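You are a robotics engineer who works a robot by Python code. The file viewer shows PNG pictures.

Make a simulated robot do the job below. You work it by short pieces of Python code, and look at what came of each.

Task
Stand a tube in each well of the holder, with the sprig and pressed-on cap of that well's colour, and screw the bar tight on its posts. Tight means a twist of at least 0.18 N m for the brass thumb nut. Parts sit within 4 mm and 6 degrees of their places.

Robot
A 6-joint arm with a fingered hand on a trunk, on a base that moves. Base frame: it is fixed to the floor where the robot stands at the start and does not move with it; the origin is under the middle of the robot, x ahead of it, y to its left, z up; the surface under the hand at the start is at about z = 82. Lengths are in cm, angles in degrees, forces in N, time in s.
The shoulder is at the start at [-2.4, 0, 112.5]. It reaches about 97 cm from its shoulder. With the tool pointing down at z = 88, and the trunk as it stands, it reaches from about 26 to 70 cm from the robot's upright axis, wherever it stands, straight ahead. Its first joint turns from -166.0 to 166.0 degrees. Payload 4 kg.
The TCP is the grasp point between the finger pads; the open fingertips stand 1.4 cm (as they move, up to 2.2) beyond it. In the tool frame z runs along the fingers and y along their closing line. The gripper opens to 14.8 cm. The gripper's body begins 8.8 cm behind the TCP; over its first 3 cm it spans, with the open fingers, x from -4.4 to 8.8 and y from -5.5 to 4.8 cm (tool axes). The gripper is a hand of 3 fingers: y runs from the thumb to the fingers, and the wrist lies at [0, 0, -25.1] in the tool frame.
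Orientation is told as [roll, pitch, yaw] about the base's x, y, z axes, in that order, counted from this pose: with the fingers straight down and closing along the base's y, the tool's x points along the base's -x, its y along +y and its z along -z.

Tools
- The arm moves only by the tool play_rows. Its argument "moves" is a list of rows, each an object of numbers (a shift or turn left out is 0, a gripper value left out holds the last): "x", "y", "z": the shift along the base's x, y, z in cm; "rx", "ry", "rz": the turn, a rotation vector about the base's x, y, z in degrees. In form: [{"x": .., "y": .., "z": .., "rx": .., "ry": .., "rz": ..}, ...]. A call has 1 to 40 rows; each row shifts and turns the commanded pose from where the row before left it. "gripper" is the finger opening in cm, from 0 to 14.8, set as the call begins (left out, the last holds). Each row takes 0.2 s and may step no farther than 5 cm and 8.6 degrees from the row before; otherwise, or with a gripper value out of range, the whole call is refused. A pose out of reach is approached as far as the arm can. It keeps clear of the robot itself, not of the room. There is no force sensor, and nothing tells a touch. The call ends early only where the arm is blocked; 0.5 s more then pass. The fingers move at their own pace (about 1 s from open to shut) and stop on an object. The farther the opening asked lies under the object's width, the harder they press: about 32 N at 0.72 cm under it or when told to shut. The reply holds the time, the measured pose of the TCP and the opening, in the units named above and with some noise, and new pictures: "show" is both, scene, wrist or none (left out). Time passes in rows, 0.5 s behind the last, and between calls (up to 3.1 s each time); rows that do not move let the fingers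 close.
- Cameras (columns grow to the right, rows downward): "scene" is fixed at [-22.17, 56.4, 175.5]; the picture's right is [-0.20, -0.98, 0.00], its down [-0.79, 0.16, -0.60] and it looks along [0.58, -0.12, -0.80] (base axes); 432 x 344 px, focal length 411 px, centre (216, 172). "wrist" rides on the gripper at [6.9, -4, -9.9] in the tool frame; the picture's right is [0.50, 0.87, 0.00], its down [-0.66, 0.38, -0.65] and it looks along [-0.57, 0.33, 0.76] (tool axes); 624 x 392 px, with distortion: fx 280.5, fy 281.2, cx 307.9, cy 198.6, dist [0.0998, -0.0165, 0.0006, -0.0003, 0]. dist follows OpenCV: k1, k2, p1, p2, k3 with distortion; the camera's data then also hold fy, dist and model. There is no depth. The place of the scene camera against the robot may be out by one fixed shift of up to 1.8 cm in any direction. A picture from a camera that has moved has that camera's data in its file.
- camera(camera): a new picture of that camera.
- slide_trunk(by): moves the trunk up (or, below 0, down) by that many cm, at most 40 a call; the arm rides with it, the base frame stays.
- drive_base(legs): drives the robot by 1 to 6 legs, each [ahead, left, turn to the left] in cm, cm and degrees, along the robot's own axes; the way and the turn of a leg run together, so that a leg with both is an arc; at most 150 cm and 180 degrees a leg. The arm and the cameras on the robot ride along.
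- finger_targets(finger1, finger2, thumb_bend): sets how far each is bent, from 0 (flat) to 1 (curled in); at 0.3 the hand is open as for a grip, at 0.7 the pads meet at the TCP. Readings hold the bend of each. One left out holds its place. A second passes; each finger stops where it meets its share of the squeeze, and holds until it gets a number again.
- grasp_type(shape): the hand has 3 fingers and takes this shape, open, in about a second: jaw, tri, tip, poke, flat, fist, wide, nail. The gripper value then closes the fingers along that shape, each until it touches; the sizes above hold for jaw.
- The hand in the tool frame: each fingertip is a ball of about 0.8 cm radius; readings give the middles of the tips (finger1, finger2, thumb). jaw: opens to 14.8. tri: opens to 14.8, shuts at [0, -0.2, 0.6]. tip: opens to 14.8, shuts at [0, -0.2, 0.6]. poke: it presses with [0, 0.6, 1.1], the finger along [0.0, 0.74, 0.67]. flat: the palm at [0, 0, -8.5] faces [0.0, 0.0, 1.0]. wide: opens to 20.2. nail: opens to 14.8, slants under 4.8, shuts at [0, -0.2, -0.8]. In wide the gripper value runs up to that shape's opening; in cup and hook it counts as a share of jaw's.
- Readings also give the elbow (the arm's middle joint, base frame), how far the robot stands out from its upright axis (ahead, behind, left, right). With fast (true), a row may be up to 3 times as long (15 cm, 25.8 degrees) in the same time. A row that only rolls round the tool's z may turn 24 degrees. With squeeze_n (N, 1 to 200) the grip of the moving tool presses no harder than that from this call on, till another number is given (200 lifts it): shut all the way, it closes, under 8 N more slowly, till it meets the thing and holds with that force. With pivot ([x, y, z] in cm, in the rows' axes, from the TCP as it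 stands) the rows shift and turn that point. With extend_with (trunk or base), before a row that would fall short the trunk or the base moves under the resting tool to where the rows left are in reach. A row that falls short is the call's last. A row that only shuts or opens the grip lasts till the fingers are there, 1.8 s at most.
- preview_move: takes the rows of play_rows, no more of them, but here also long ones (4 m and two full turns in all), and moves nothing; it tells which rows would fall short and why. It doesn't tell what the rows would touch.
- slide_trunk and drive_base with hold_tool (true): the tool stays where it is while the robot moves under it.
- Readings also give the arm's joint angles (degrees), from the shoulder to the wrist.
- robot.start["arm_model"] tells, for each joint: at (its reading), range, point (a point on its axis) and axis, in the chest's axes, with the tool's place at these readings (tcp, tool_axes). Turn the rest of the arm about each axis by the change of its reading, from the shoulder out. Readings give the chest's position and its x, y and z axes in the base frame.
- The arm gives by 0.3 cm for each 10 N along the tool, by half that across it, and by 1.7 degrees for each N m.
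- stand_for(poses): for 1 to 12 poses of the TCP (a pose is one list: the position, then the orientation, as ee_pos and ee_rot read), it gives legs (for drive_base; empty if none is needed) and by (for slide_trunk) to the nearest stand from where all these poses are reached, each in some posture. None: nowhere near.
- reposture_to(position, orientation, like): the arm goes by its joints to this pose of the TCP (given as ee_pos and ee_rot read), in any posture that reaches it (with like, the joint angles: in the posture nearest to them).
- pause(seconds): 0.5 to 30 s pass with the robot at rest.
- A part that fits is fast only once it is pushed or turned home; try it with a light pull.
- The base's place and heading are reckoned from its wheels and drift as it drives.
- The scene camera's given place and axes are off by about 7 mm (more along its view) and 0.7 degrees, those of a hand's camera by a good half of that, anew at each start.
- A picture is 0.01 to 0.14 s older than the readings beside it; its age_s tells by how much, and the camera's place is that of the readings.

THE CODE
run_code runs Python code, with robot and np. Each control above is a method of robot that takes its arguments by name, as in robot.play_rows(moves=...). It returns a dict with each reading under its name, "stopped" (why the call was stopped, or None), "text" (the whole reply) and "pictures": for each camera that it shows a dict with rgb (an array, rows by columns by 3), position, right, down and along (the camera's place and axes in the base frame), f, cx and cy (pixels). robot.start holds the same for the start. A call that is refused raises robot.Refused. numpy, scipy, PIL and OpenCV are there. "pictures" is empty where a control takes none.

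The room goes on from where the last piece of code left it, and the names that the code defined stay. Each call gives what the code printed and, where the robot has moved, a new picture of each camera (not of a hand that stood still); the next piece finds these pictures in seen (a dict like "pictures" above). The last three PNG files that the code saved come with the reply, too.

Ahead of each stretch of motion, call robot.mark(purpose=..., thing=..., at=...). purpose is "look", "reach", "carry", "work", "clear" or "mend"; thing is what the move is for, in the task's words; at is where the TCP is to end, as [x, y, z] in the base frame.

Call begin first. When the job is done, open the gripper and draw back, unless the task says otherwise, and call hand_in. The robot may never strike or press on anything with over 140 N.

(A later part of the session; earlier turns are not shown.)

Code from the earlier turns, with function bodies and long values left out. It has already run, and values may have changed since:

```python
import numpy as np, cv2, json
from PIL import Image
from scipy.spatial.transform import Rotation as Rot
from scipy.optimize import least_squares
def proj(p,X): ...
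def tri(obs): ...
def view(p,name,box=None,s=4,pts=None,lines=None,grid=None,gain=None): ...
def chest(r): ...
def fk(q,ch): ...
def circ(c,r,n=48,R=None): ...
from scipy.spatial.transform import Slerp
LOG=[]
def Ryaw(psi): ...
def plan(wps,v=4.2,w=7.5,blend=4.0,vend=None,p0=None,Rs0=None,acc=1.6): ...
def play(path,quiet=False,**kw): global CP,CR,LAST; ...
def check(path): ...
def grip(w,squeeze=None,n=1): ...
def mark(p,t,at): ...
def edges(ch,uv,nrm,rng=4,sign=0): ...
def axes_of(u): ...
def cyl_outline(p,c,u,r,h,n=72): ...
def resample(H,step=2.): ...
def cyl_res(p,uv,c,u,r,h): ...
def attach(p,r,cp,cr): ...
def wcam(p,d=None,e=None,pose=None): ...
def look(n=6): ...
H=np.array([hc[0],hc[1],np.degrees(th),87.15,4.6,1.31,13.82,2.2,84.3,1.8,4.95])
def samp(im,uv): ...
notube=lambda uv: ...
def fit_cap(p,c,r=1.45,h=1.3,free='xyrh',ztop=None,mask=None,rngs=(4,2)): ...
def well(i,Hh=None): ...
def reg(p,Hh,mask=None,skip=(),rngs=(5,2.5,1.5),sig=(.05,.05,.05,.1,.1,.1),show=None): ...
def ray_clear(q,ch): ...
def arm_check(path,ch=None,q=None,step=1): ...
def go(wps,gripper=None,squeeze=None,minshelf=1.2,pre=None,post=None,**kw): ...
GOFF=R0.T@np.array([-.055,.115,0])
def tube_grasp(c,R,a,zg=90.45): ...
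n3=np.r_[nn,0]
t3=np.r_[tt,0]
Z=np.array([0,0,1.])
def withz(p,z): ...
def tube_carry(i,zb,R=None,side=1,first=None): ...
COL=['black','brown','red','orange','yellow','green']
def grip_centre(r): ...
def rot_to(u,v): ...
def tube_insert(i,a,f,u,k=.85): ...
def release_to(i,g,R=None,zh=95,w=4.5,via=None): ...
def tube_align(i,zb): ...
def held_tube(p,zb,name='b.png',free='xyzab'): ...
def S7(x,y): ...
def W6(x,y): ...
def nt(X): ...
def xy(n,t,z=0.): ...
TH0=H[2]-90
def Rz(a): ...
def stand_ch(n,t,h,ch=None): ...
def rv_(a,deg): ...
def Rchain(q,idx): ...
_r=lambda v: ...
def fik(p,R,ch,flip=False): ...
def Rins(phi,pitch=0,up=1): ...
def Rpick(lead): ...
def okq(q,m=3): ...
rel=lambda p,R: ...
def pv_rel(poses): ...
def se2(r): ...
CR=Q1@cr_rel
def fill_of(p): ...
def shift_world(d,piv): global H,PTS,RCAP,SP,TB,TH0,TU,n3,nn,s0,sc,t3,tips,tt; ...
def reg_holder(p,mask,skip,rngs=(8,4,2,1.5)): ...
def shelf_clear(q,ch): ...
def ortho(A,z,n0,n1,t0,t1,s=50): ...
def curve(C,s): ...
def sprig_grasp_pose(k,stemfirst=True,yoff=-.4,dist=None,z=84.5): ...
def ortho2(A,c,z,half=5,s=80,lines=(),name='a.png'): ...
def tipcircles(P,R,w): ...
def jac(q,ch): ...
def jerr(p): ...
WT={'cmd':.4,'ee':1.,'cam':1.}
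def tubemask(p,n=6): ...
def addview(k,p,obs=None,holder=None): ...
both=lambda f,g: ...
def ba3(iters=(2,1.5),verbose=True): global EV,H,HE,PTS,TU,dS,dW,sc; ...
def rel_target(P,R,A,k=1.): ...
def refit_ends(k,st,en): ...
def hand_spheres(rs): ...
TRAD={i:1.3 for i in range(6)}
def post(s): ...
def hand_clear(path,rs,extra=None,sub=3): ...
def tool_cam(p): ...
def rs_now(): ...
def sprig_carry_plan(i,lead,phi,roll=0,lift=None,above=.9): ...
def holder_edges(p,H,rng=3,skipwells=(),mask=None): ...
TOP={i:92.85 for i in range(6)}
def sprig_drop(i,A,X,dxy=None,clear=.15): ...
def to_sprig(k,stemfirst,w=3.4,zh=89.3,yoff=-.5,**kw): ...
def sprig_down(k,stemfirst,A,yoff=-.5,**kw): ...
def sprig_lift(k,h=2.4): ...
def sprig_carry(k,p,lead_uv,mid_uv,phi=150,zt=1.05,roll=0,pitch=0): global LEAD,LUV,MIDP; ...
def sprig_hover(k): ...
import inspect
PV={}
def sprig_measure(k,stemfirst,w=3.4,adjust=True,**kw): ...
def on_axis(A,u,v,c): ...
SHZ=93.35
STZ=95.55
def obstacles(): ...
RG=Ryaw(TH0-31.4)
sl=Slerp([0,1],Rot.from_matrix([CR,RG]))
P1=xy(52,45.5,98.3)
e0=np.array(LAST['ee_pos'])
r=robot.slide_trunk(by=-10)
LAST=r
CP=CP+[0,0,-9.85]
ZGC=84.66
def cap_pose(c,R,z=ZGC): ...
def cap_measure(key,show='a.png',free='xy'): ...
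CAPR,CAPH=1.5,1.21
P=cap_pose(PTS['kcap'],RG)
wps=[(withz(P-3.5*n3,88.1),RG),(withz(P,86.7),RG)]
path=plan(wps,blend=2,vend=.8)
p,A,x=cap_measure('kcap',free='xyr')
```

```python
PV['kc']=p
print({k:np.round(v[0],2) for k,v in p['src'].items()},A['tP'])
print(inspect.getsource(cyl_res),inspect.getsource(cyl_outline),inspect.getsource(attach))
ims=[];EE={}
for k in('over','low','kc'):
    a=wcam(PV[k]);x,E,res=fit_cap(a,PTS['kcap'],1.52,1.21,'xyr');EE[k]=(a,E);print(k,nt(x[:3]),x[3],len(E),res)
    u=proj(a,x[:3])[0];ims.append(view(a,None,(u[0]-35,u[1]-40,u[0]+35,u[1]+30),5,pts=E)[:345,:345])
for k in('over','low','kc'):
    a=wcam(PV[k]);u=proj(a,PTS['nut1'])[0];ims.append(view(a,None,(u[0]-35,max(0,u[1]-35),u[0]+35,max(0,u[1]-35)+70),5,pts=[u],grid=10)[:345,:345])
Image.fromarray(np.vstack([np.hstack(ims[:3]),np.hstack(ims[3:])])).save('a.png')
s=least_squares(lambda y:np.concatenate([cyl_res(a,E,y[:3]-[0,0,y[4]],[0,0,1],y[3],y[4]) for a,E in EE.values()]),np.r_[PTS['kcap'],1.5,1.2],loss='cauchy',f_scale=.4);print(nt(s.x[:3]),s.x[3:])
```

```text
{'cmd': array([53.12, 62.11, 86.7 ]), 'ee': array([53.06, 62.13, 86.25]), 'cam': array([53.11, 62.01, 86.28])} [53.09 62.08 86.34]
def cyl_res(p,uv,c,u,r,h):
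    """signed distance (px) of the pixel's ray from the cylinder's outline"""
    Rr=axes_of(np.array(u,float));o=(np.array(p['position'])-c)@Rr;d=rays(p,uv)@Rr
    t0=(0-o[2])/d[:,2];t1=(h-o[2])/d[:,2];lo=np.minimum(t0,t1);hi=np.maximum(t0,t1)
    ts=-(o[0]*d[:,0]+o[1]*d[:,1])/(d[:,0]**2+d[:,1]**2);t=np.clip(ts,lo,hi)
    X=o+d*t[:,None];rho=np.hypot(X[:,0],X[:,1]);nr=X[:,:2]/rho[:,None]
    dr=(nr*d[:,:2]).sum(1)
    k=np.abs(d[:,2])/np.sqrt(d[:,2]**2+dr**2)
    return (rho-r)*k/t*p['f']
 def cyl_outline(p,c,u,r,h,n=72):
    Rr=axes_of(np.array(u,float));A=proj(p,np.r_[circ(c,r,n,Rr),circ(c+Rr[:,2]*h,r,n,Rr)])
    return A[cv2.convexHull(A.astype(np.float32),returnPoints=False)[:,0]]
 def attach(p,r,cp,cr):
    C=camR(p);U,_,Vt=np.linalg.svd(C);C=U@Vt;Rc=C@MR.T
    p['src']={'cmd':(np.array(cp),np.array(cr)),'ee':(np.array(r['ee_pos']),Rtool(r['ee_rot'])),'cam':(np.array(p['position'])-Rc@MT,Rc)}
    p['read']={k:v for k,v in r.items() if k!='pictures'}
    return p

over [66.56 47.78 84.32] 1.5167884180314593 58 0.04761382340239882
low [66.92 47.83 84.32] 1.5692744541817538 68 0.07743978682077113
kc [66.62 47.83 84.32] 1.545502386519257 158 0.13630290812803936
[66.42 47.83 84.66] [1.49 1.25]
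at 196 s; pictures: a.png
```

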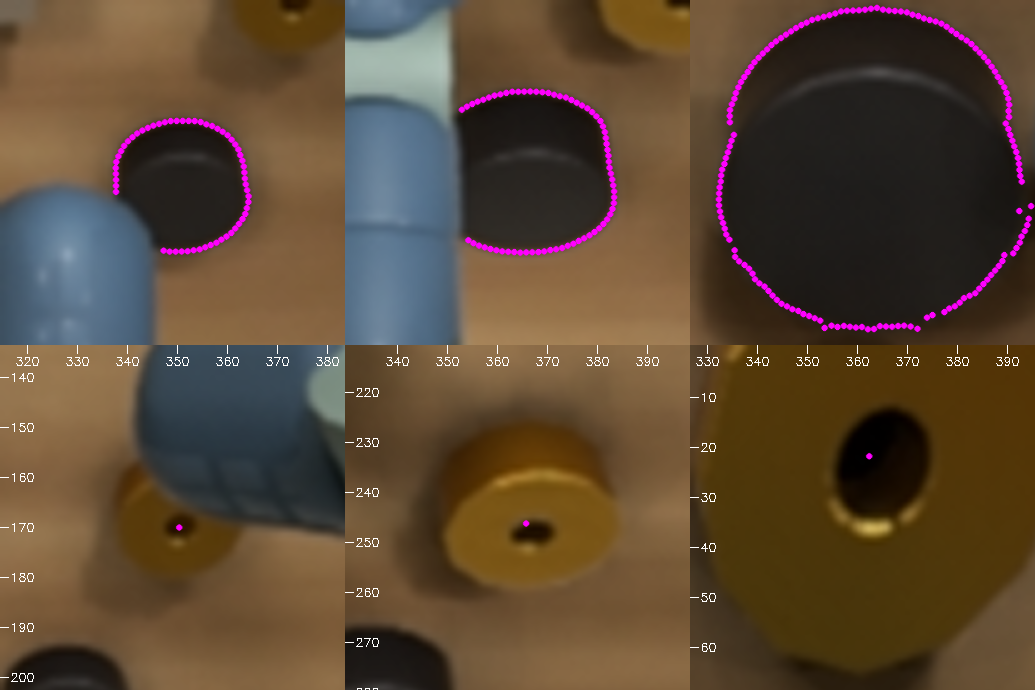

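```python
W={k:wcam(PV[k]) for k in('over','low','kc','kh','kl')}
ims=[]
for k in('kh','kl','over','low'):
    a=W[k]
    for key in('nut1','barhole'):
        u=proj(a,PTS[key])[0];ims.append(np.pad(view(a,None,(u[0]-14,u[1]-14,u[0]+14,u[1]+14),10,pts=[u],grid=5),((0,30),(0,30),(0,0)))[:280,:280])
Image.fromarray(np.vstack([np.hstack(ims[0::2]),np.hstack(ims[1::2])])).save('a.png')
o={'over':(350.6,170),'low':(367,248),'kc':(365,23.3)}
for ks in(('over','kc'),('low','kc'),('over','low'),('over','low','kc')):
    X,r=tri([(W[k],*o[k]) for k in ks]);print(ks,nt(X),r)
for k in('over','low','kc'):print(k,{s:np.round(v[0],2) for s,v in PV[k]['src'].items()},{s:np.round(Rot.from_matrix(v[1]@RG.T).as_rotvec(degrees=True),2) for s,v in PV[k]['src'].items()},fk(np.array(PV[k]['read']['joint angles']),chest(PV[k]['read']))[0])
```

```text
('over', 'kc') [60.78 49.97 84.62] [array([0.4, 0. ]), array([-1.,  0.])]
('low', 'kc') [60.74 49.97 84.85] [array([0., 0.]), array([-0.,  0.])]
('over', 'low') [60.42 49.87 85.12] [array([ 0.2, -0. ]), array([-0.3,  0. ])]
('over', 'low', 'kc') [60.72 49.95 84.82] [array([0.4, 0.6]), array([-0.3, -0.6]), array([-0.6, -1. ])]
over {'cmd': array([39.56, 56.65, 98.3 ]), 'ee': array([39.6 , 56.54, 97.99]), 'cam': array([39.64, 56.7 , 98.07])} {'cmd': array([-0., -0., -0.]), 'ee': array([0.13, 0.07, 0.31]), 'cam': array([0.16, 0.13, 0.26])} [39.67 56.63 97.97]
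low {'cmd': array([39.56, 56.65, 88.45]), 'ee': array([39.59, 56.57, 88.12]), 'cam': array([39.55, 56.8 , 88.41])} {'cmd': array([-0., -0., -0.]), 'ee': array([-0.01,  0.32,  0.11]), 'cam': array([0.09, 0.47, 0.26])} [39.54 56.78 88.11]
kc {'cmd': array([53.12, 62.11, 86.7 ]), 'ee': array([53.06, 62.13, 86.25]), 'cam': array([53.11, 62.01, 86.28])} {'cmd': array([0., 0., 0.]), 'ee': array([0.15, 0.48, 0.21]), 'cam': array([-0.04,  0.48,  0.25])} [53.15 62.17 86.35]
at 196 s; pictures: a.png
```

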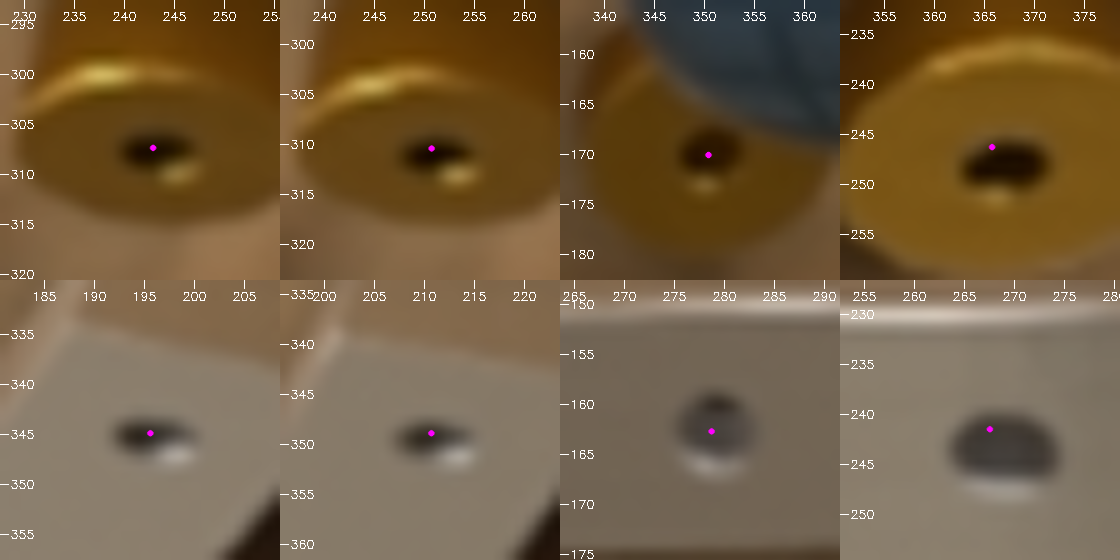

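```python
CP=CP+[0,0,-.25];p['src']['cmd']=(CP.copy(),CR.copy());p.pop('tp',None);WT['cmd']=.2
CAPR,CAPH=1.53,1.22
A=wcam(p);x,E,res=fit_cap(A,PTS['kcap'],CAPR,CAPH,'xy');print(A['tP'],nt(x[:3]),res)
P=cap_pose(x[:3],RG,84.7);T=CP+(P-A['tP']);print(T-CP)
go([(withz(T,T[2]+.9),RG),(T,RG)],v=1.5,acc=.8,vend=.3,blend=.5)
p0,A0,x0=cap_measure('kcap',show='b.png',free='xyr');print({k:np.round(v[0],2) for k,v in p0['src'].items()})
print('cap in tool',A0['tR'].T@(x0[:3]-A0['tP']))
```

```text
[53.09 62.08 86.28] [66.57 47.82 84.32] 0.16478127049855998
[ 0.08  0.2  -1.58]
t 196.8 ee [53.2  62.28 84.81] [-0.2, 0.3, -17.4] err [-0.   -0.03 -0.06] [-0.1   0.35  0.11] w 4.2 stop None
kcap fit [66.74 47.83 84.32] [1.58 1.22] 157 0.22 moved [0.21 0.21 0.  ]
{'cmd': array([53.2 , 62.31, 84.87]), 'ee': array([53.2 , 62.28, 84.81]), 'cam': array([53.12, 62.25, 84.8 ])}
cap in tool [-0.09  0.22  0.49]
at 197 s; pictures: scene, wrist, b.png
```

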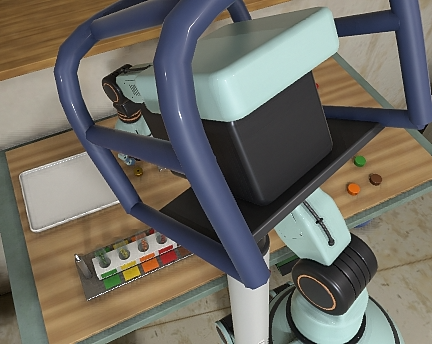

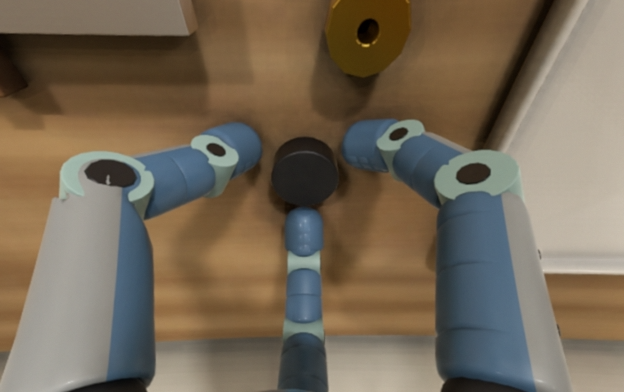

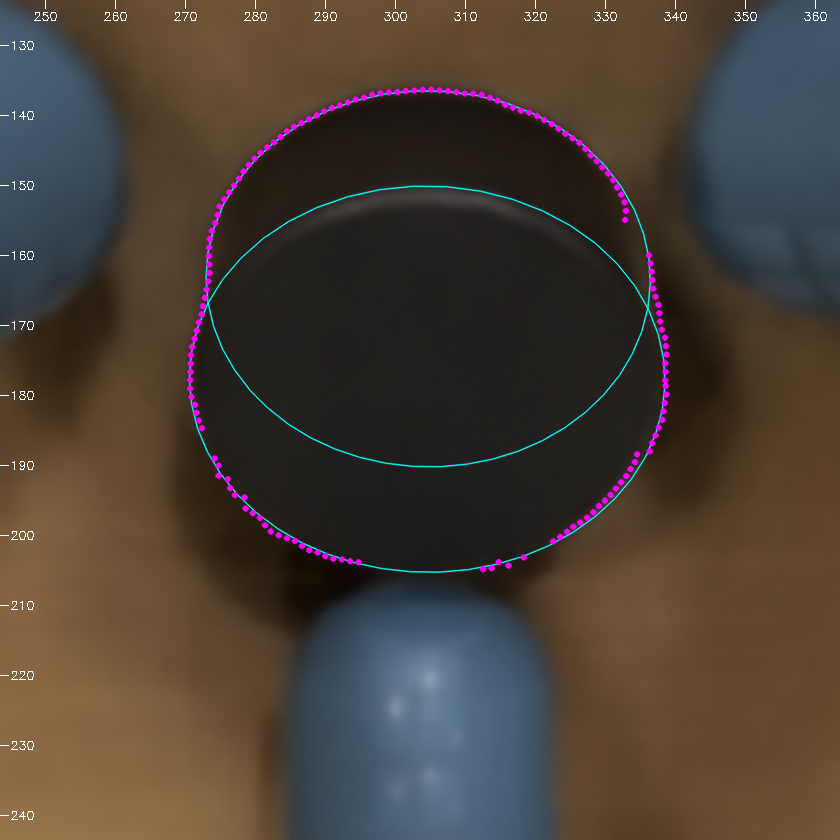

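```python
PV['kc0']=p0
r=grip(0,squeeze=25,n=2);print(r['fingertips'],grip_centre(r))
p=look();PV['kc1']=p;At=tool_cam(p)
def cap_in_hand(p,c0=None,free='xyz',r=None,h=None,show='a.png'):
    """fit in a frame with z up (tool x, -y, -z); returns top centre in tool frame"""
    F=np.diag([1.,-1,-1]);a=wcam(p,pose=(np.zeros(3),F));c0=np.array([0.05,0.1,.3]) if c0 is None else c0
    x,E,res=fit_cap(a,F@c0,r or CAPR,h or CAPH,free)
    if show:view(a,show,(240,115,375,235),8,pts=E,lines=[proj(a,circ(x[:3],x[3])),proj(a,circ(x[:3]-[0,0,x[4]],x[3]))]+[proj(a,circ(F@np.array(f),.8,R=np.stack([a['right'],a['down'],a['along']],1))) for f in p['read']['fingertips']],grid=10)
    print('cap top in tool',np.round(F@x[:3],3),x[3:],len(E),res.round(2));return F@x[:3]
c=cap_in_hand(p)
```

```text
t 198.3 ee [53.19 62.27 84.8 ] [-0.2, 0.3, -17.4] err [-0.01 -0.04 -0.07] [-0.1   0.35  0.11] w 2.74 stop None
[[1.84, 1.02, 0.52], [-1.64, 1.07, 0.41], [-0.03, -1.88, 0.52]] (array([0.09, 0.1 ]), np.float64(1.9812829294959051))
cap top in tool [ 0.11  0.15 -0.06] [1.53 1.22] 93 0.14
at 198 s; pictures: scene, wrist, a.png
```

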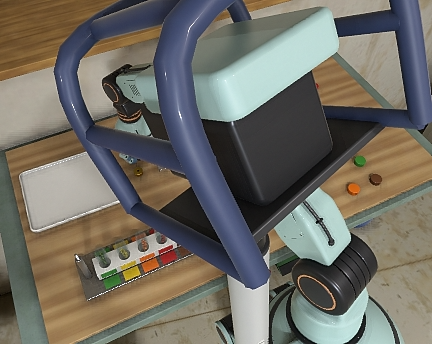

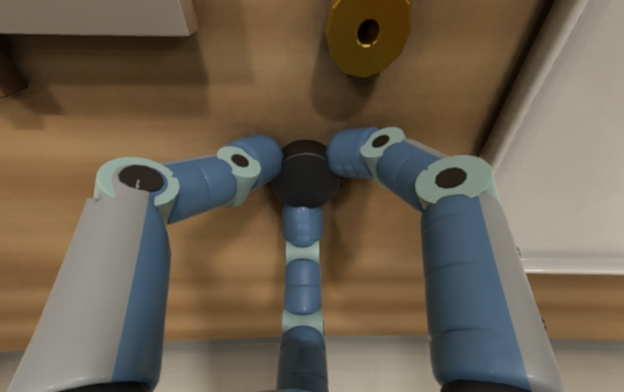

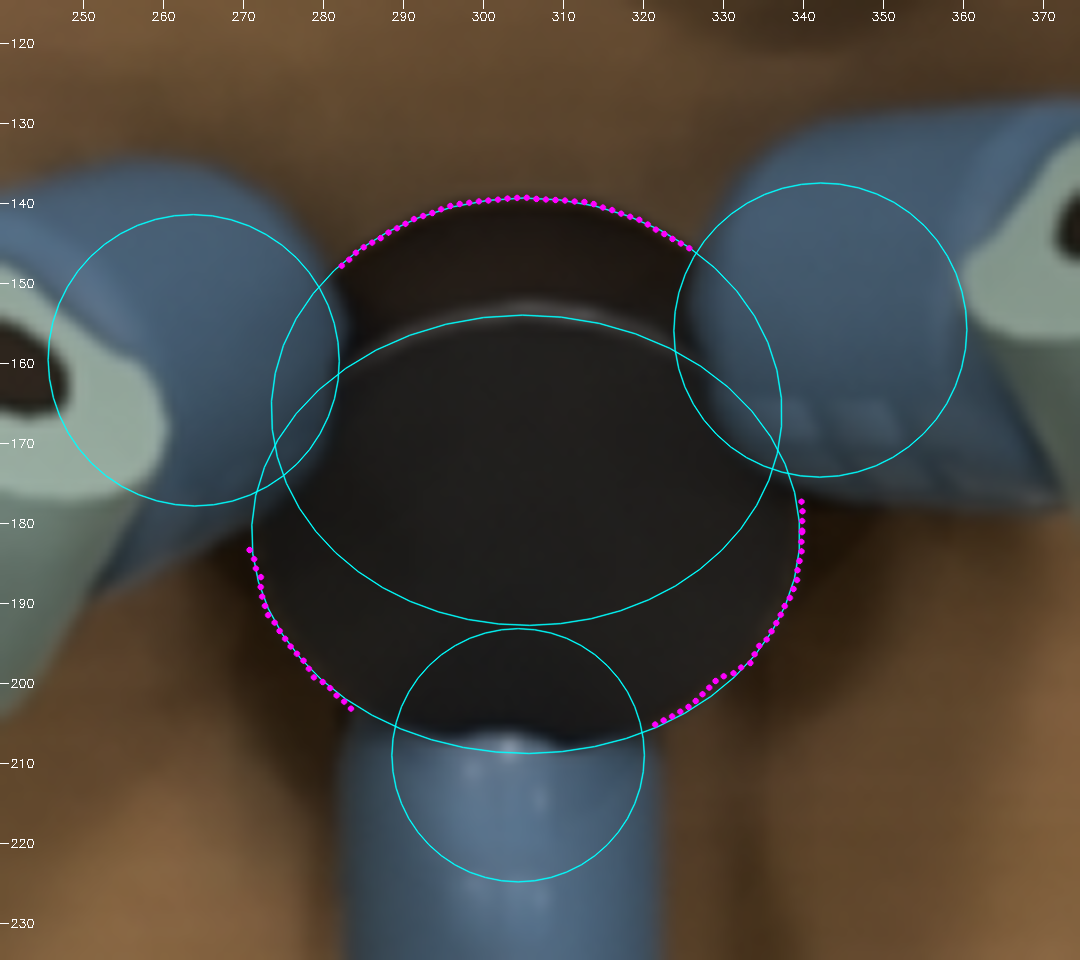

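```python
ZT=83.42;ZC=84.66;ZGC=84.97;CAPR,CAPH=1.52,1.24
for k in PTS:
    if k.endswith('cap'):PTS[k]=withz(PTS[k],ZC)
c=cap_in_hand(p,c,show=None)
def cap_spheres(c):return [[*(c+[.95*np.cos(a),.95*np.sin(a),.62]),.62] for a in np.radians(np.arange(0,360,45))]
def cap_hover_pose(i,c,gap=1.1,R=None):
    R=RG if R is None else R
    return withz(well(i),TOP[i]+gap)-R@(c+[0,0,CAPH])
i=0;Ph=cap_hover_pose(i,c);s=nt(CP);h=nt(Ph)
wps=[(CP+[0,0,2.8]-1.0*n3,RG),(xy(55,46.5,90.5),RG),(Ph+[0,0,2.6]+3.5*n3+.5*t3,RG),(Ph,RG)]
path=plan(wps,blend=[1.8,5,2.2],vend=.8);print(len(path),arm_check(path),hand_clear(path,rs_now(),cap_spheres(c)));print([np.round(nt(a),1).tolist() for a,b in path])
```

```text
cap top in tool [ 0.13  0.14 -0.1 ] [1.52 1.24] 93 0.13
12 {'ok': True, 'shelf': np.float64(2.1060921668658663), 'qmin': array([-29.38, -10.14,   0.  ,  76.84,  -6.97,  49.38, -35.97]), 'qmax': array([-17.88,  35.04,   0.  , 131.52,  -3.9 ,  58.39, -22.15]), 'qend': array([-29.38, -10.14,   0.  , 131.52,  -6.97,  49.38, -22.15]), 'dq': np.float64(9.035368777984232)} {'black': 0.91, 'brown': 1.59, 'postR': 1.48, 'studR': 0.58, 'low z': 84.36}
[[66.3, 47.7, 85.8], [64.9, 47.6, 87.7], [61.2, 47.2, 88.8], [57.3, 46.7, 90.0], [53.5, 46.0, 91.4], [49.8, 45.2, 93.1], [46.2, 44.3, 95.0], [43.0, 43.5, 96.6], [40.6, 42.9, 97.1], [38.9, 42.6, 96.2], [37.8, 42.5, 95.4], [37.4, 42.4, 95.1]]
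at 198 s; pictures: none, as the robot has not moved
```

```python
mark('carry','black cap onto its tube',Ph-[0,0,2.1])
go(wps,blend=[1.8,5,2.2],vend=.8)
def cap_hover(i,c):
    p=look(10);c=cap_in_hand(p,c,show='b.png');A=reg(p,H,notube,(),sig=(.1,.1,.1,.12,.12,.12))
    top=withz(well(i),TOP[i]);cb=A['tP']+A['tR']@(c+[0,0,CAPH]);print('cap bottom - tube top',nt(cb)-nt(top),'tilt',Rot.from_matrix(A['tR']@RG.T).as_rotvec(degrees=True))
    view(A,'a.png',(240,70,375,200),8,lines=[proj(A,circ(top,1.26)),proj(A,circ(well(i),1.31))],grid=10,gain=1)
    return p,A,c
p,A,c=cap_hover(0,c)
```

```text
t 201.0 ee [26.09 50.22 95.07] [-0.2, 0.2, -17.3] err [-0.02  0.05 -0.02] [-0.13  0.25  0.21] w 2.77 stop None
cap top in tool [0.06 0.23 0.01] [1.52 1.24] 85 0.22
reg [ 0.04 -0.05 -0.04  0.07  0.22 -0.05] 244 res 0.29
cap bottom - tube top [ 0.15 -0.01  0.94] tilt [-0.02  0.47  0.16]
at 201 s; pictures: scene, wrist, b.png, a.png
```

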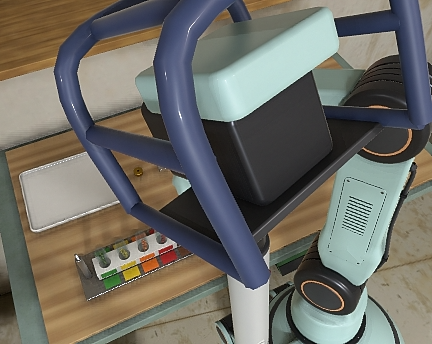

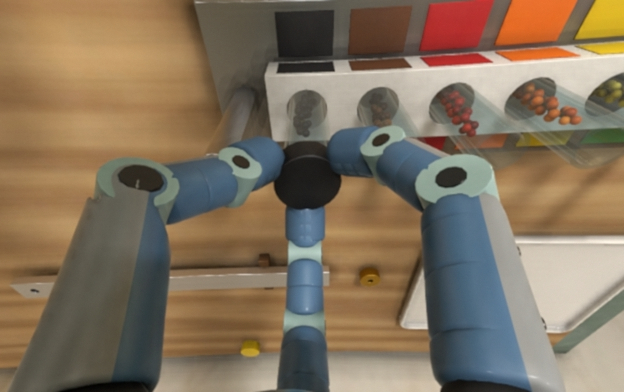

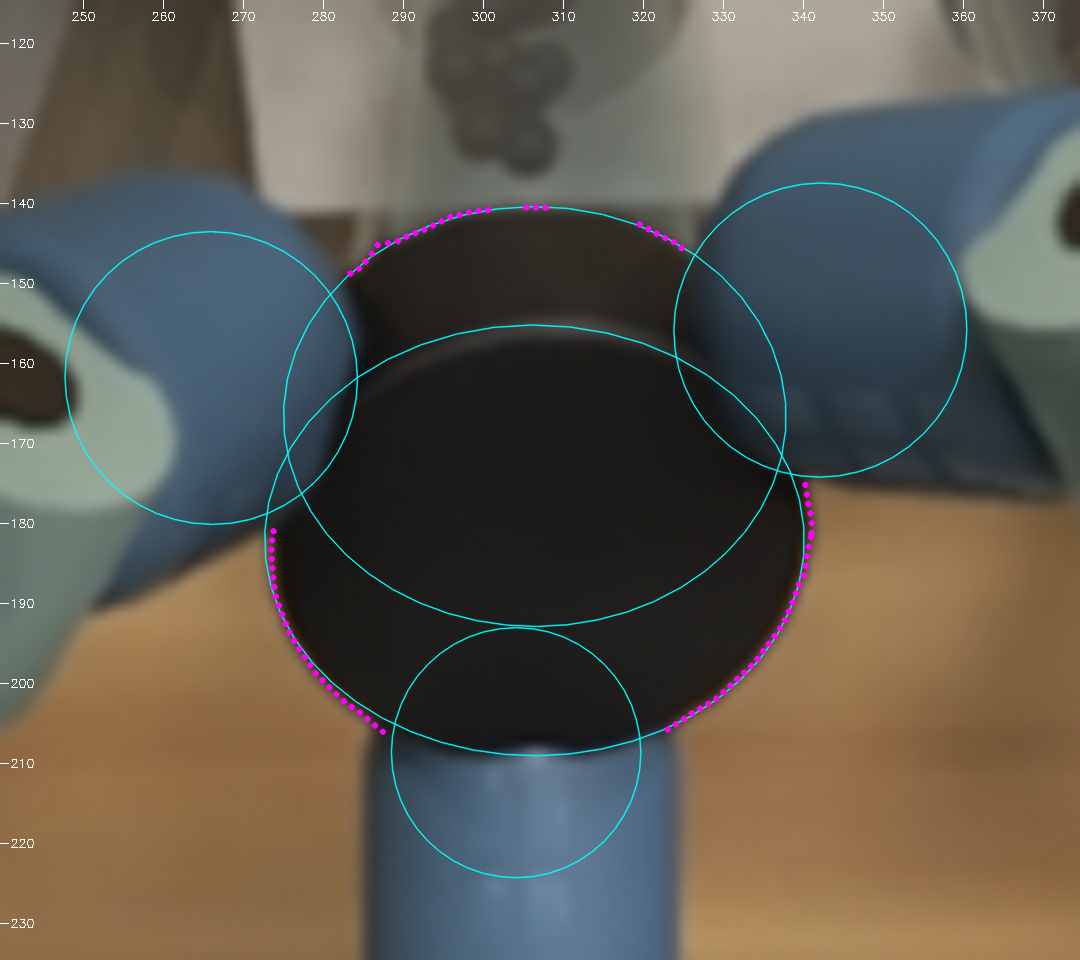

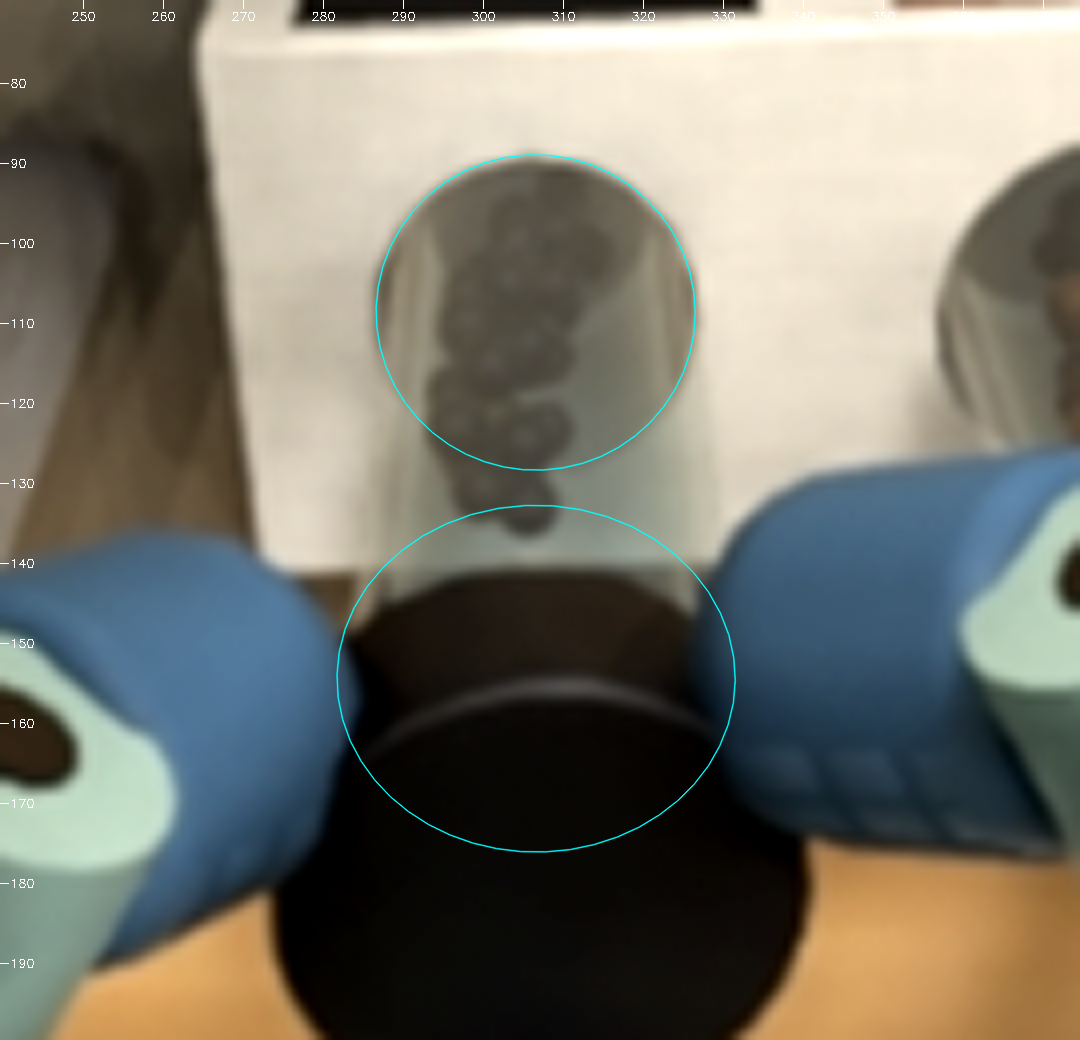

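```python
PV['kh1']=p
view(A,'a.png',(400,70,624,190),6,lines=[proj(A,circ(withz(well(j),TOP[j]),1.26)) for j in(2,3)],grid=10,gain=1)
view(A,'b.png',(275,110,340,160),16,grid=5,gain=1)
def cap_fit6(p,c0,r=None,h=None,show=None,sz=.08,st=3):
    r=r or CAPR;h=h or CAPH;At=tool_cam(p);ch=p['rgb'].astype(float);x=np.r_[c0,0,0]
    ax=lambda x:np.array([np.radians(x[3]),np.radians(x[4]),1])/np.sqrt(1+np.radians(x[3])**2+np.radians(x[4])**2)
    for rng in(3,1.5):
        Q,N=resample(cyl_outline(At,x[:3],ax(x),r,h),1.0);E,s_=edges(ch,Q,N,rng)
        fm=np.ones(len(E),bool)
        for f in p['read']['fingertips']:
            u=proj(At,np.array(f))[0];fm&=np.linalg.norm(E-u,axis=1)>21.5
        fm&=~((np.abs(E[:,0]-306)<22)&(E[:,1]>195));E=E[fm&(s_>3)]
        s=least_squares(lambda y:np.r_[cyl_res(At,E,y[:3],ax(y),r,h)/.25/3,(y[2]-c0[2])/sz,y[3:]/st],x,loss='soft_l1',x_scale=.1);x=s.x
    print('top',np.round(x[:3],2),'tilt',np.round(x[3:],1),'bottom',np.round(x[:3]+ax(x)*h,2),len(E),np.median(np.abs(cyl_res(At,E,x[:3],ax(x),r,h))).round(2))
    if show:Rr=axes_of(ax(x));view(At,show,(255,125,360,225),9,pts=E,lines=[proj(At,circ(x[:3],r,R=Rr)),proj(At,circ(x[:3]+ax(x)*h,r,R=Rr))],grid=10)
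    return x[:3],x[:3]+ax(x)*h,ax(x)
cap_fit6(PV['kc1'],np.array([.13,.14,-.1]));ct,cb,u=cap_fit6(p,np.array([.13,.14,-.1]),show='c.png')
print(nt(A['tP']+A['tR']@cb)-nt(withz(well(0),TOP[0])))
```

```text
top [ 0.14  0.16 -0.11] tilt [-0.1 -2.6] bottom [0.14 0.1  1.12] 101 0.11
top [ 0.11  0.26 -0.04] tilt [-2.7 -4. ] bottom [0.05 0.17 1.2 ] 96 0.11
[ 0.12 -0.07  0.99]
at 201 s; pictures: a.png, b.png, c.png
```

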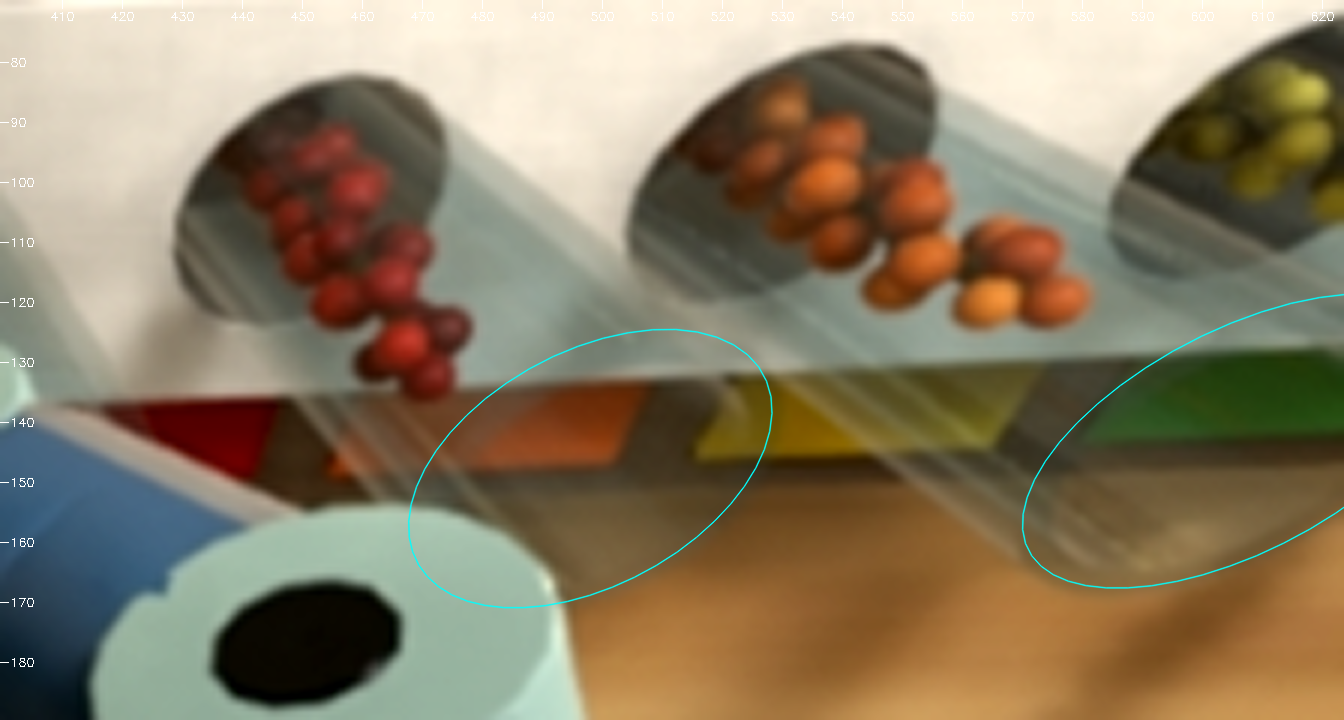

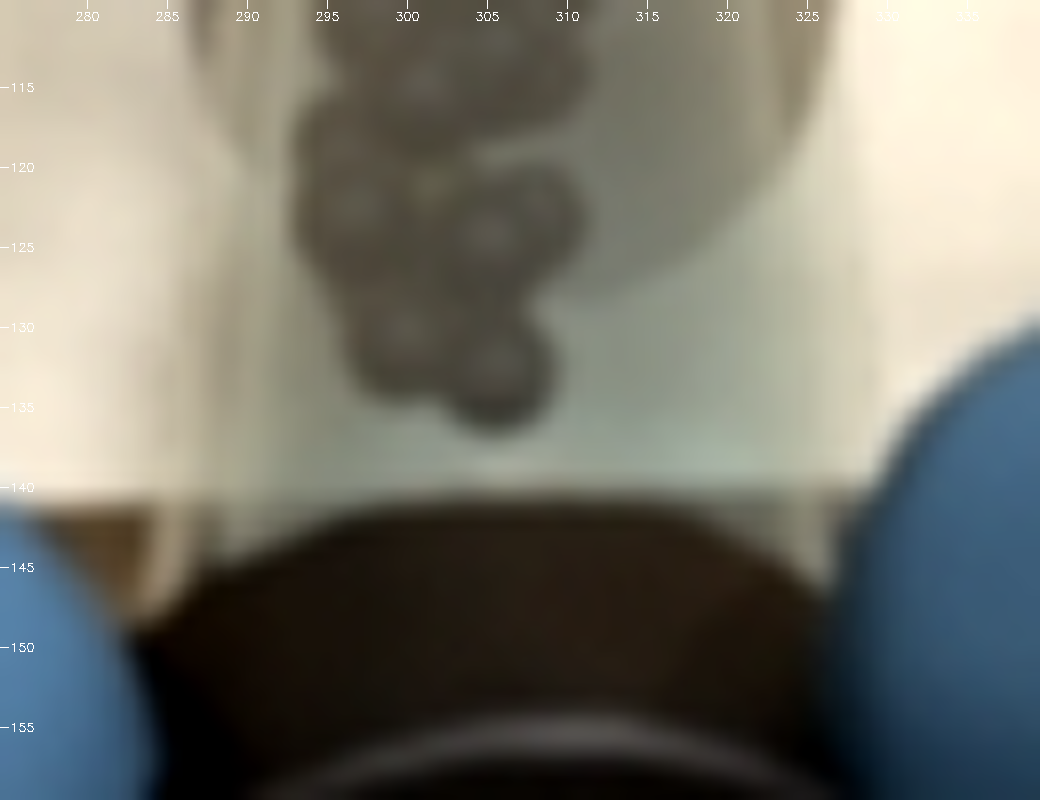

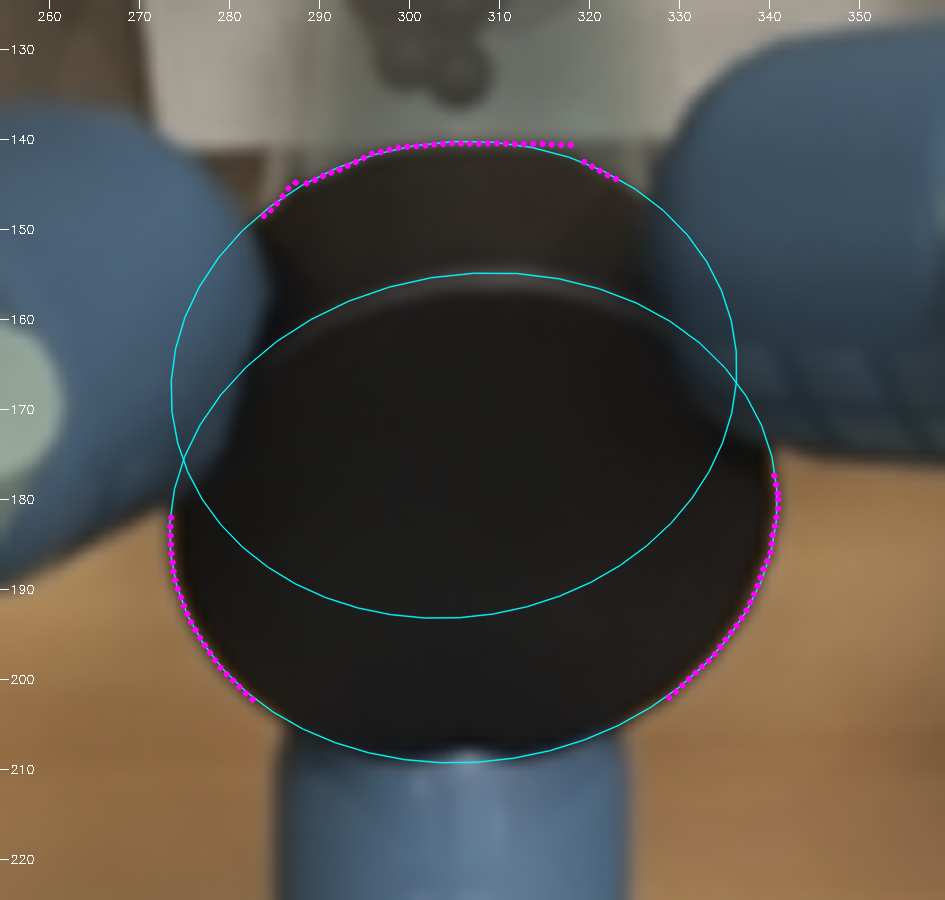

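```python
def align(a,b):
    v=np.cross(a,b);s=np.linalg.norm(v);return np.eye(3) if s<1e-9 else Rot.from_rotvec(v/s*np.arctan2(s,a@b)).as_matrix()
u=np.array([np.radians(-2.5),np.radians(-3.0),1]);u/=np.linalg.norm(u);cb=np.array([.05,.18,1.17])
def cap_target(i,A,cb,u,z):
    Q=align(A['tR']@u,-Z);Rn=Q@A['tR'];Pn=withz(well(i),z)-Rn@cb
    return CP+(Pn-A['tP']),Q@CR
T1,R1=cap_target(0,A,cb,u,TOP[0]+.35);T2,_=cap_target(0,A,cb,u,TOP[0]-.45);print(T1-CP,hand_clear([(T2-[0,0,1.2],R1)],rs_now()))
sl=Slerp([0,1],Rot.from_matrix([CR,R1]))
play([((CP+T1)/2,sl(.6).as_matrix()),(T1,R1),((T1+T2)/2,R1),(T2,R1)])
def cap_state(i,ct0,show=True):
    p=look(8);ct,cb,u=cap_fit6(p,ct0,sz=.15);A=reg(p,H,notube,(),sig=(.1,.1,.1,.12,.12,.12));top=withz(well(i),TOP[i])
    print('cap top - tube top',nt(A['tP']+A['tR']@ct)-nt(top),'bottom',nt(A['tP']+A['tR']@cb)-nt(top),'axis',np.degrees(nt(A['tR']@u)[:2]),'tool z',A['tP'][2].round(2),'cmd',CP[2].round(2),LAST['fingertips'])
    if show:view(A,'a.png',(240,80,375,220),8,lines=[proj(A,circ(well(i),1.31))],grid=10)
    return p,A,ct,cb,u
p,A,ct,cb2,u2=cap_state(0,ct)
```

```text
[-0.12 -0.04 -0.68] {'black': -0.2, 'brown': 0.31, 'postR': 0.48, 'studR': 0.88, 'low z': 90.86}
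t 202.3 ee [26.06 50.09 93.78] [3.4, 2.2, -17.2] err [ 0.06 -0.03  0.17] [0.28 0.05 0.25] w 2.85 stop None
top [-0.01  0.19 -0.23] tilt [0.2 3.2] bottom [-0.    0.26  1.01] 95 0.05
reg [ 0.12 -0.05 -0.04  0.01  0.37 -0.05] 241 res 0.36
cap top - tube top [ 0.14 -0.16  1.13] bottom [ 0.16 -0.01 -0.1 ] axis [0.91 6.92] tool z 93.74 cmd 93.61 [[1.8, 1.02, 0.41], [-1.84, 0.89, 0.39], [-0.01, -1.77, 0.4]]
at 202 s; pictures: scene, wrist, a.png
```

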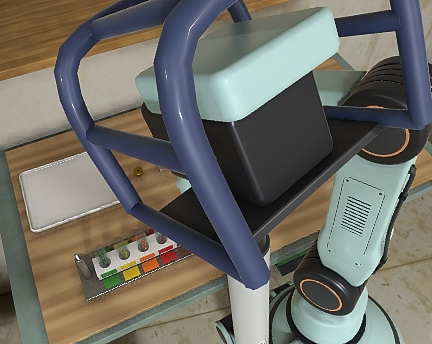

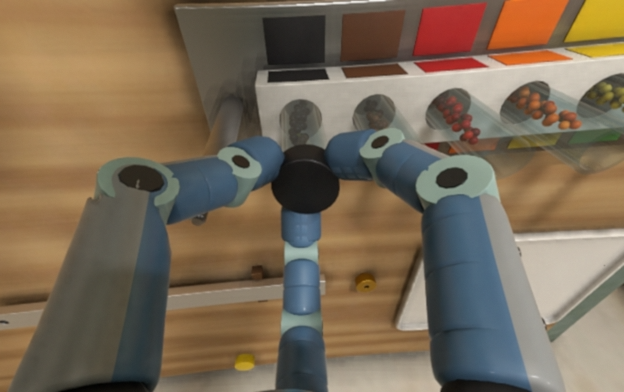

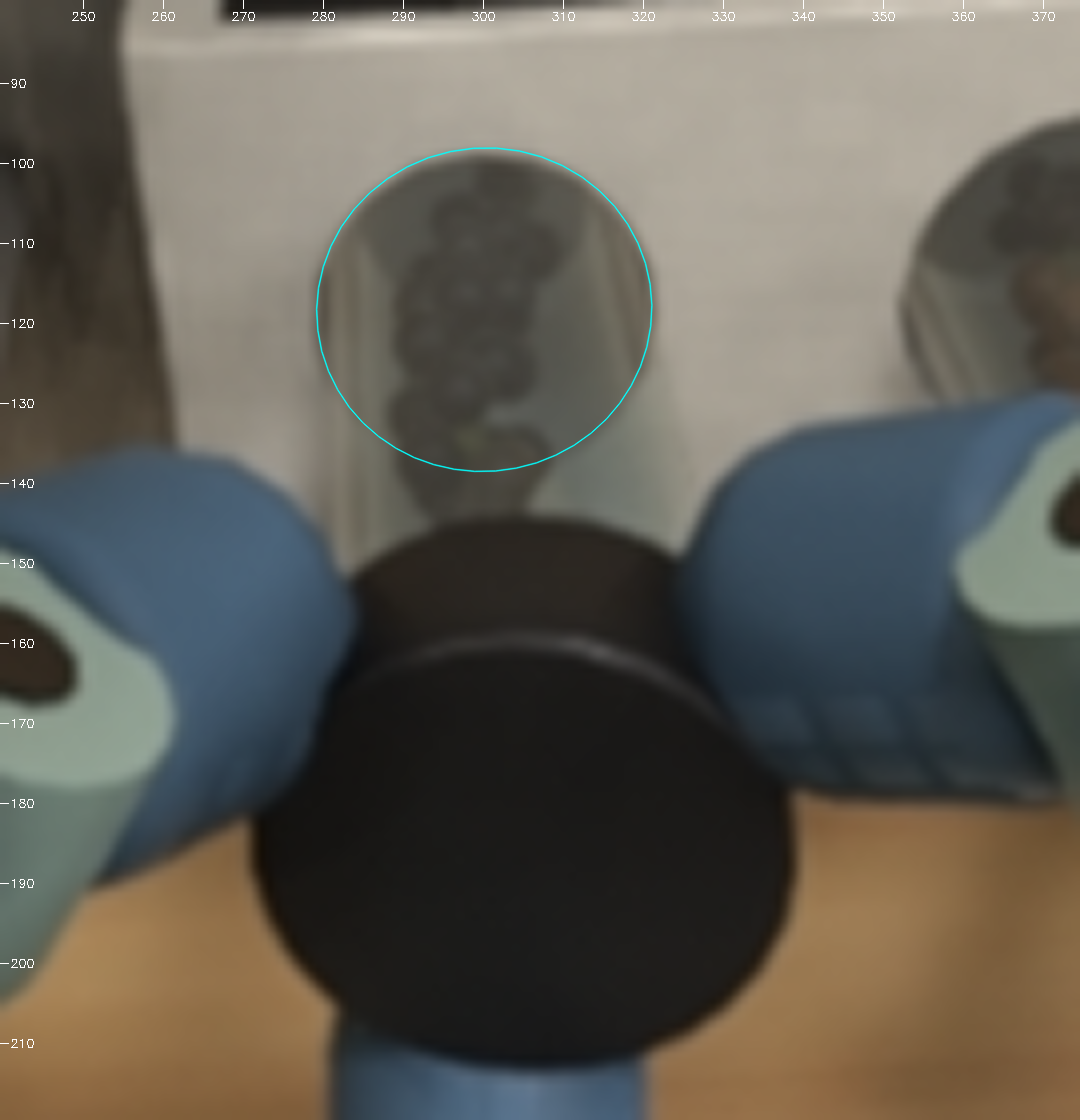

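```python
PV['ks1']=p
def tube_lines(A,i,off=(0,0,0),r=1.26):
    return proj(A,np.zeros((1,3))+well(i))[0],cyl_outline(A,withz(well(i),87.15)+off,[0,0,1],r,TOP[i]-87.15)
ims=[]
for k in('kh1','ks1'):
    a=reg(PV[k],H,notube,(),sig=(.1,.1,.1,.12,.12,.12));o=tube_lines(a,0)[1]
    ims.append(view(a,None,(270,95,340,165),9,lines=[np.r_[o,o[:1]]],grid=5,gain=1))
    im=a['rgb'].astype(float)
    # profile across the tube at a few heights, in cm off the well axis
    for z in(88.5,89.5,90.3):
        c0=withz(well(0),z);d=c0-a['position'];e=np.cross(Z,d);e/=np.linalg.norm(e);xs=np.arange(-1.7,1.71,.02)
        pr=np.mean([samp(im,proj(a,c0+[0,0,dz]+xs[:,None]*e)) for dz in(-.3,-.15,0,.15,.3)],0);g=np.gradient(pr[:,0]-pr[:,1]*0,.02)
        L=xs<-1.0;Rr=xs>1.0;print(k,z,nt(e)[:2],xs[L][np.abs(g[L]).argmax()].round(2),xs[Rr][np.abs(g[Rr]).argmax()].round(2))
Image.fromarray(np.hstack(ims)).save('a.png')
cap_fit6(p,ct,show='b.png',sz=.15)
```

```text
reg [ 0.04 -0.05 -0.04  0.07  0.22 -0.05] 244 res 0.29
kh1 88.5 [0.03 1.  ] -1.12 1.12
kh1 89.5 [0.03 1.  ] -1.24 1.32
kh1 90.3 [0.03 1.  ] -1.1 1.54
reg [ 0.12 -0.05 -0.04  0.01  0.37 -0.05] 241 res 0.36
ks1 88.5 [-0.07  1.  ] -1.06 1.16
ks1 89.5 [-0.07  1.  ] -1.64 1.28
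ks1 90.3 [-0.07  1.  ] -1.2 1.36
top [-0.01  0.19 -0.23] tilt [0.4 3.1] bottom [0.   0.26 1.  ] 95 0.05
at 202 s; pictures: a.png, b.png
```

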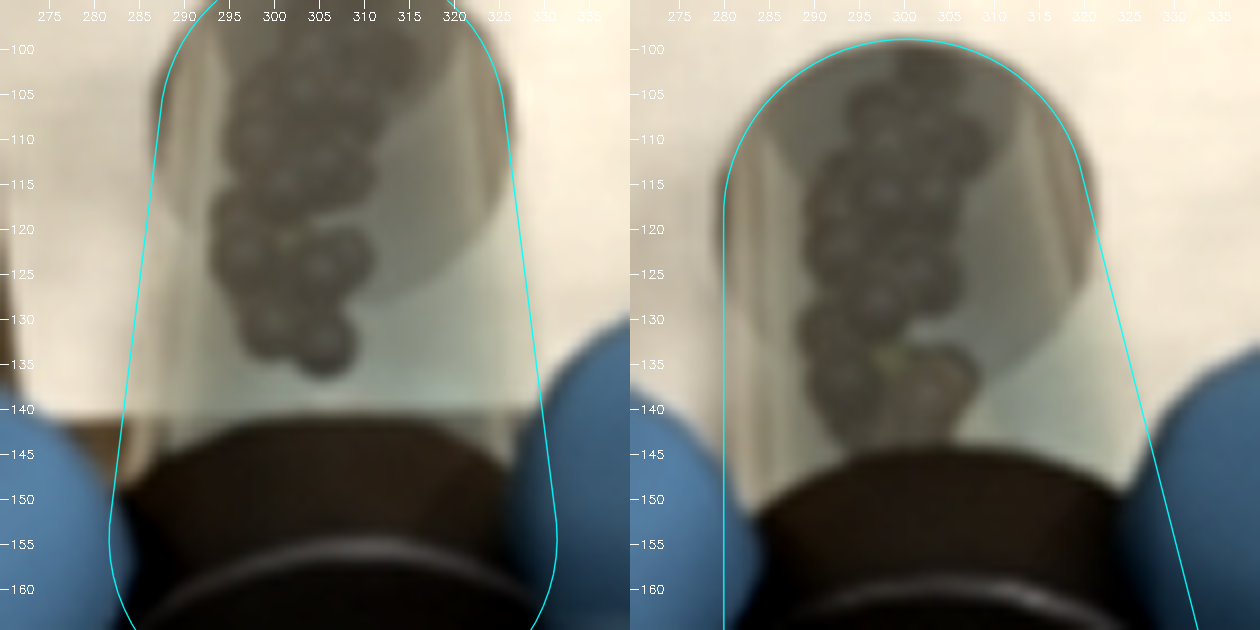

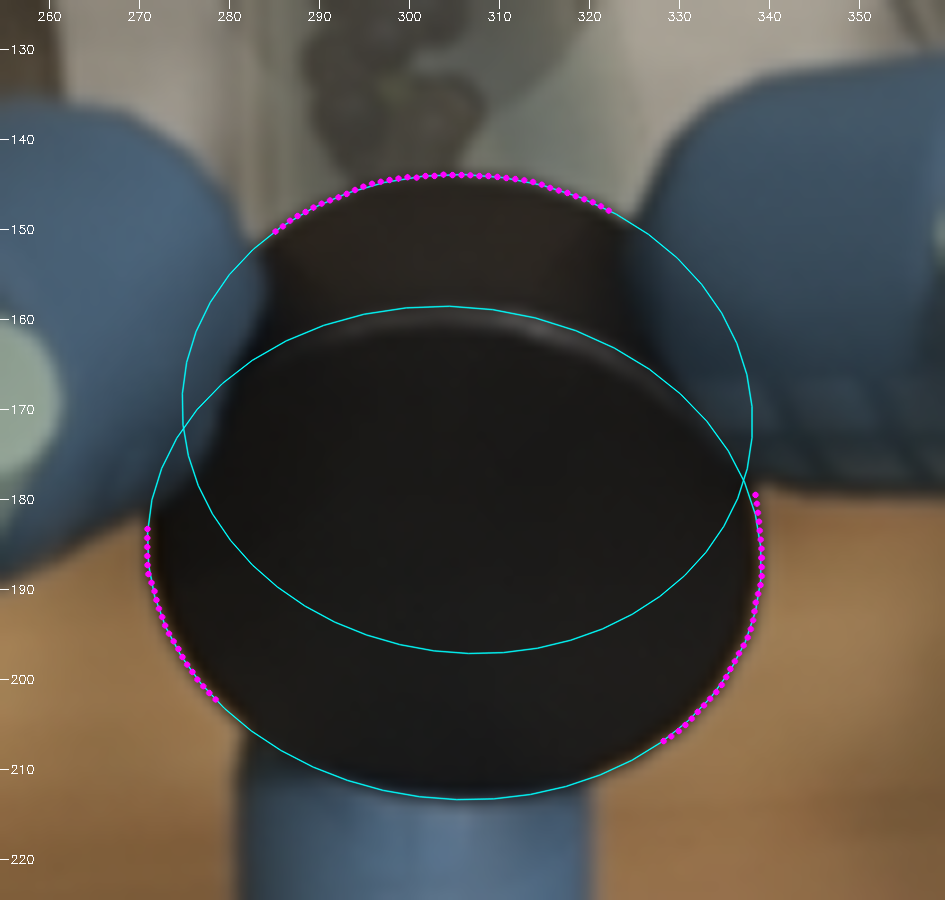

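```python
mark('work','black cap pressed on its tube',CP-[0,0,1])
Rn=Slerp([0,1],Rot.from_matrix([CR,RG]))(.5).as_matrix();cbt=np.array([.05,.18,1.1])
base=CP+CR@cbt-Rn@cbt;d=-.14*n3+.11*t3
play([(base+[0,0,.3]+d*.4,Rn),(base+[0,0,.3]+d,Rn),(base+[0,0,.15]+d,Rn)])
p,A,ct,cb2,u2=cap_state(0,ct)
```

```text
t 203.4 ee [25.94 50.22 93.8 ] [1.8, 1.1, -17.3] err [ 0.11 -0.01  0.03] [ 0.24 -0.    0.2 ] w 2.8 stop None
top [ 0.01  0.23 -0.21] tilt [-0.3  1.9] bottom [0.01 0.27 1.03] 96 0.06
reg [ 0.03 -0.04 -0.02 -0.02  0.37  0.01] 234 res 0.36
cap top - tube top [0.01 0.03 1.19] bottom [ 0.03  0.1  -0.04] axis [0.89 3.58] tool z 93.83 cmd 93.77 [[1.82, 1.04, 0.57], [-1.73, 0.9, 0.37], [-0.01, -1.77, 0.4]]
at 203 s; pictures: scene, wrist, a.png
```

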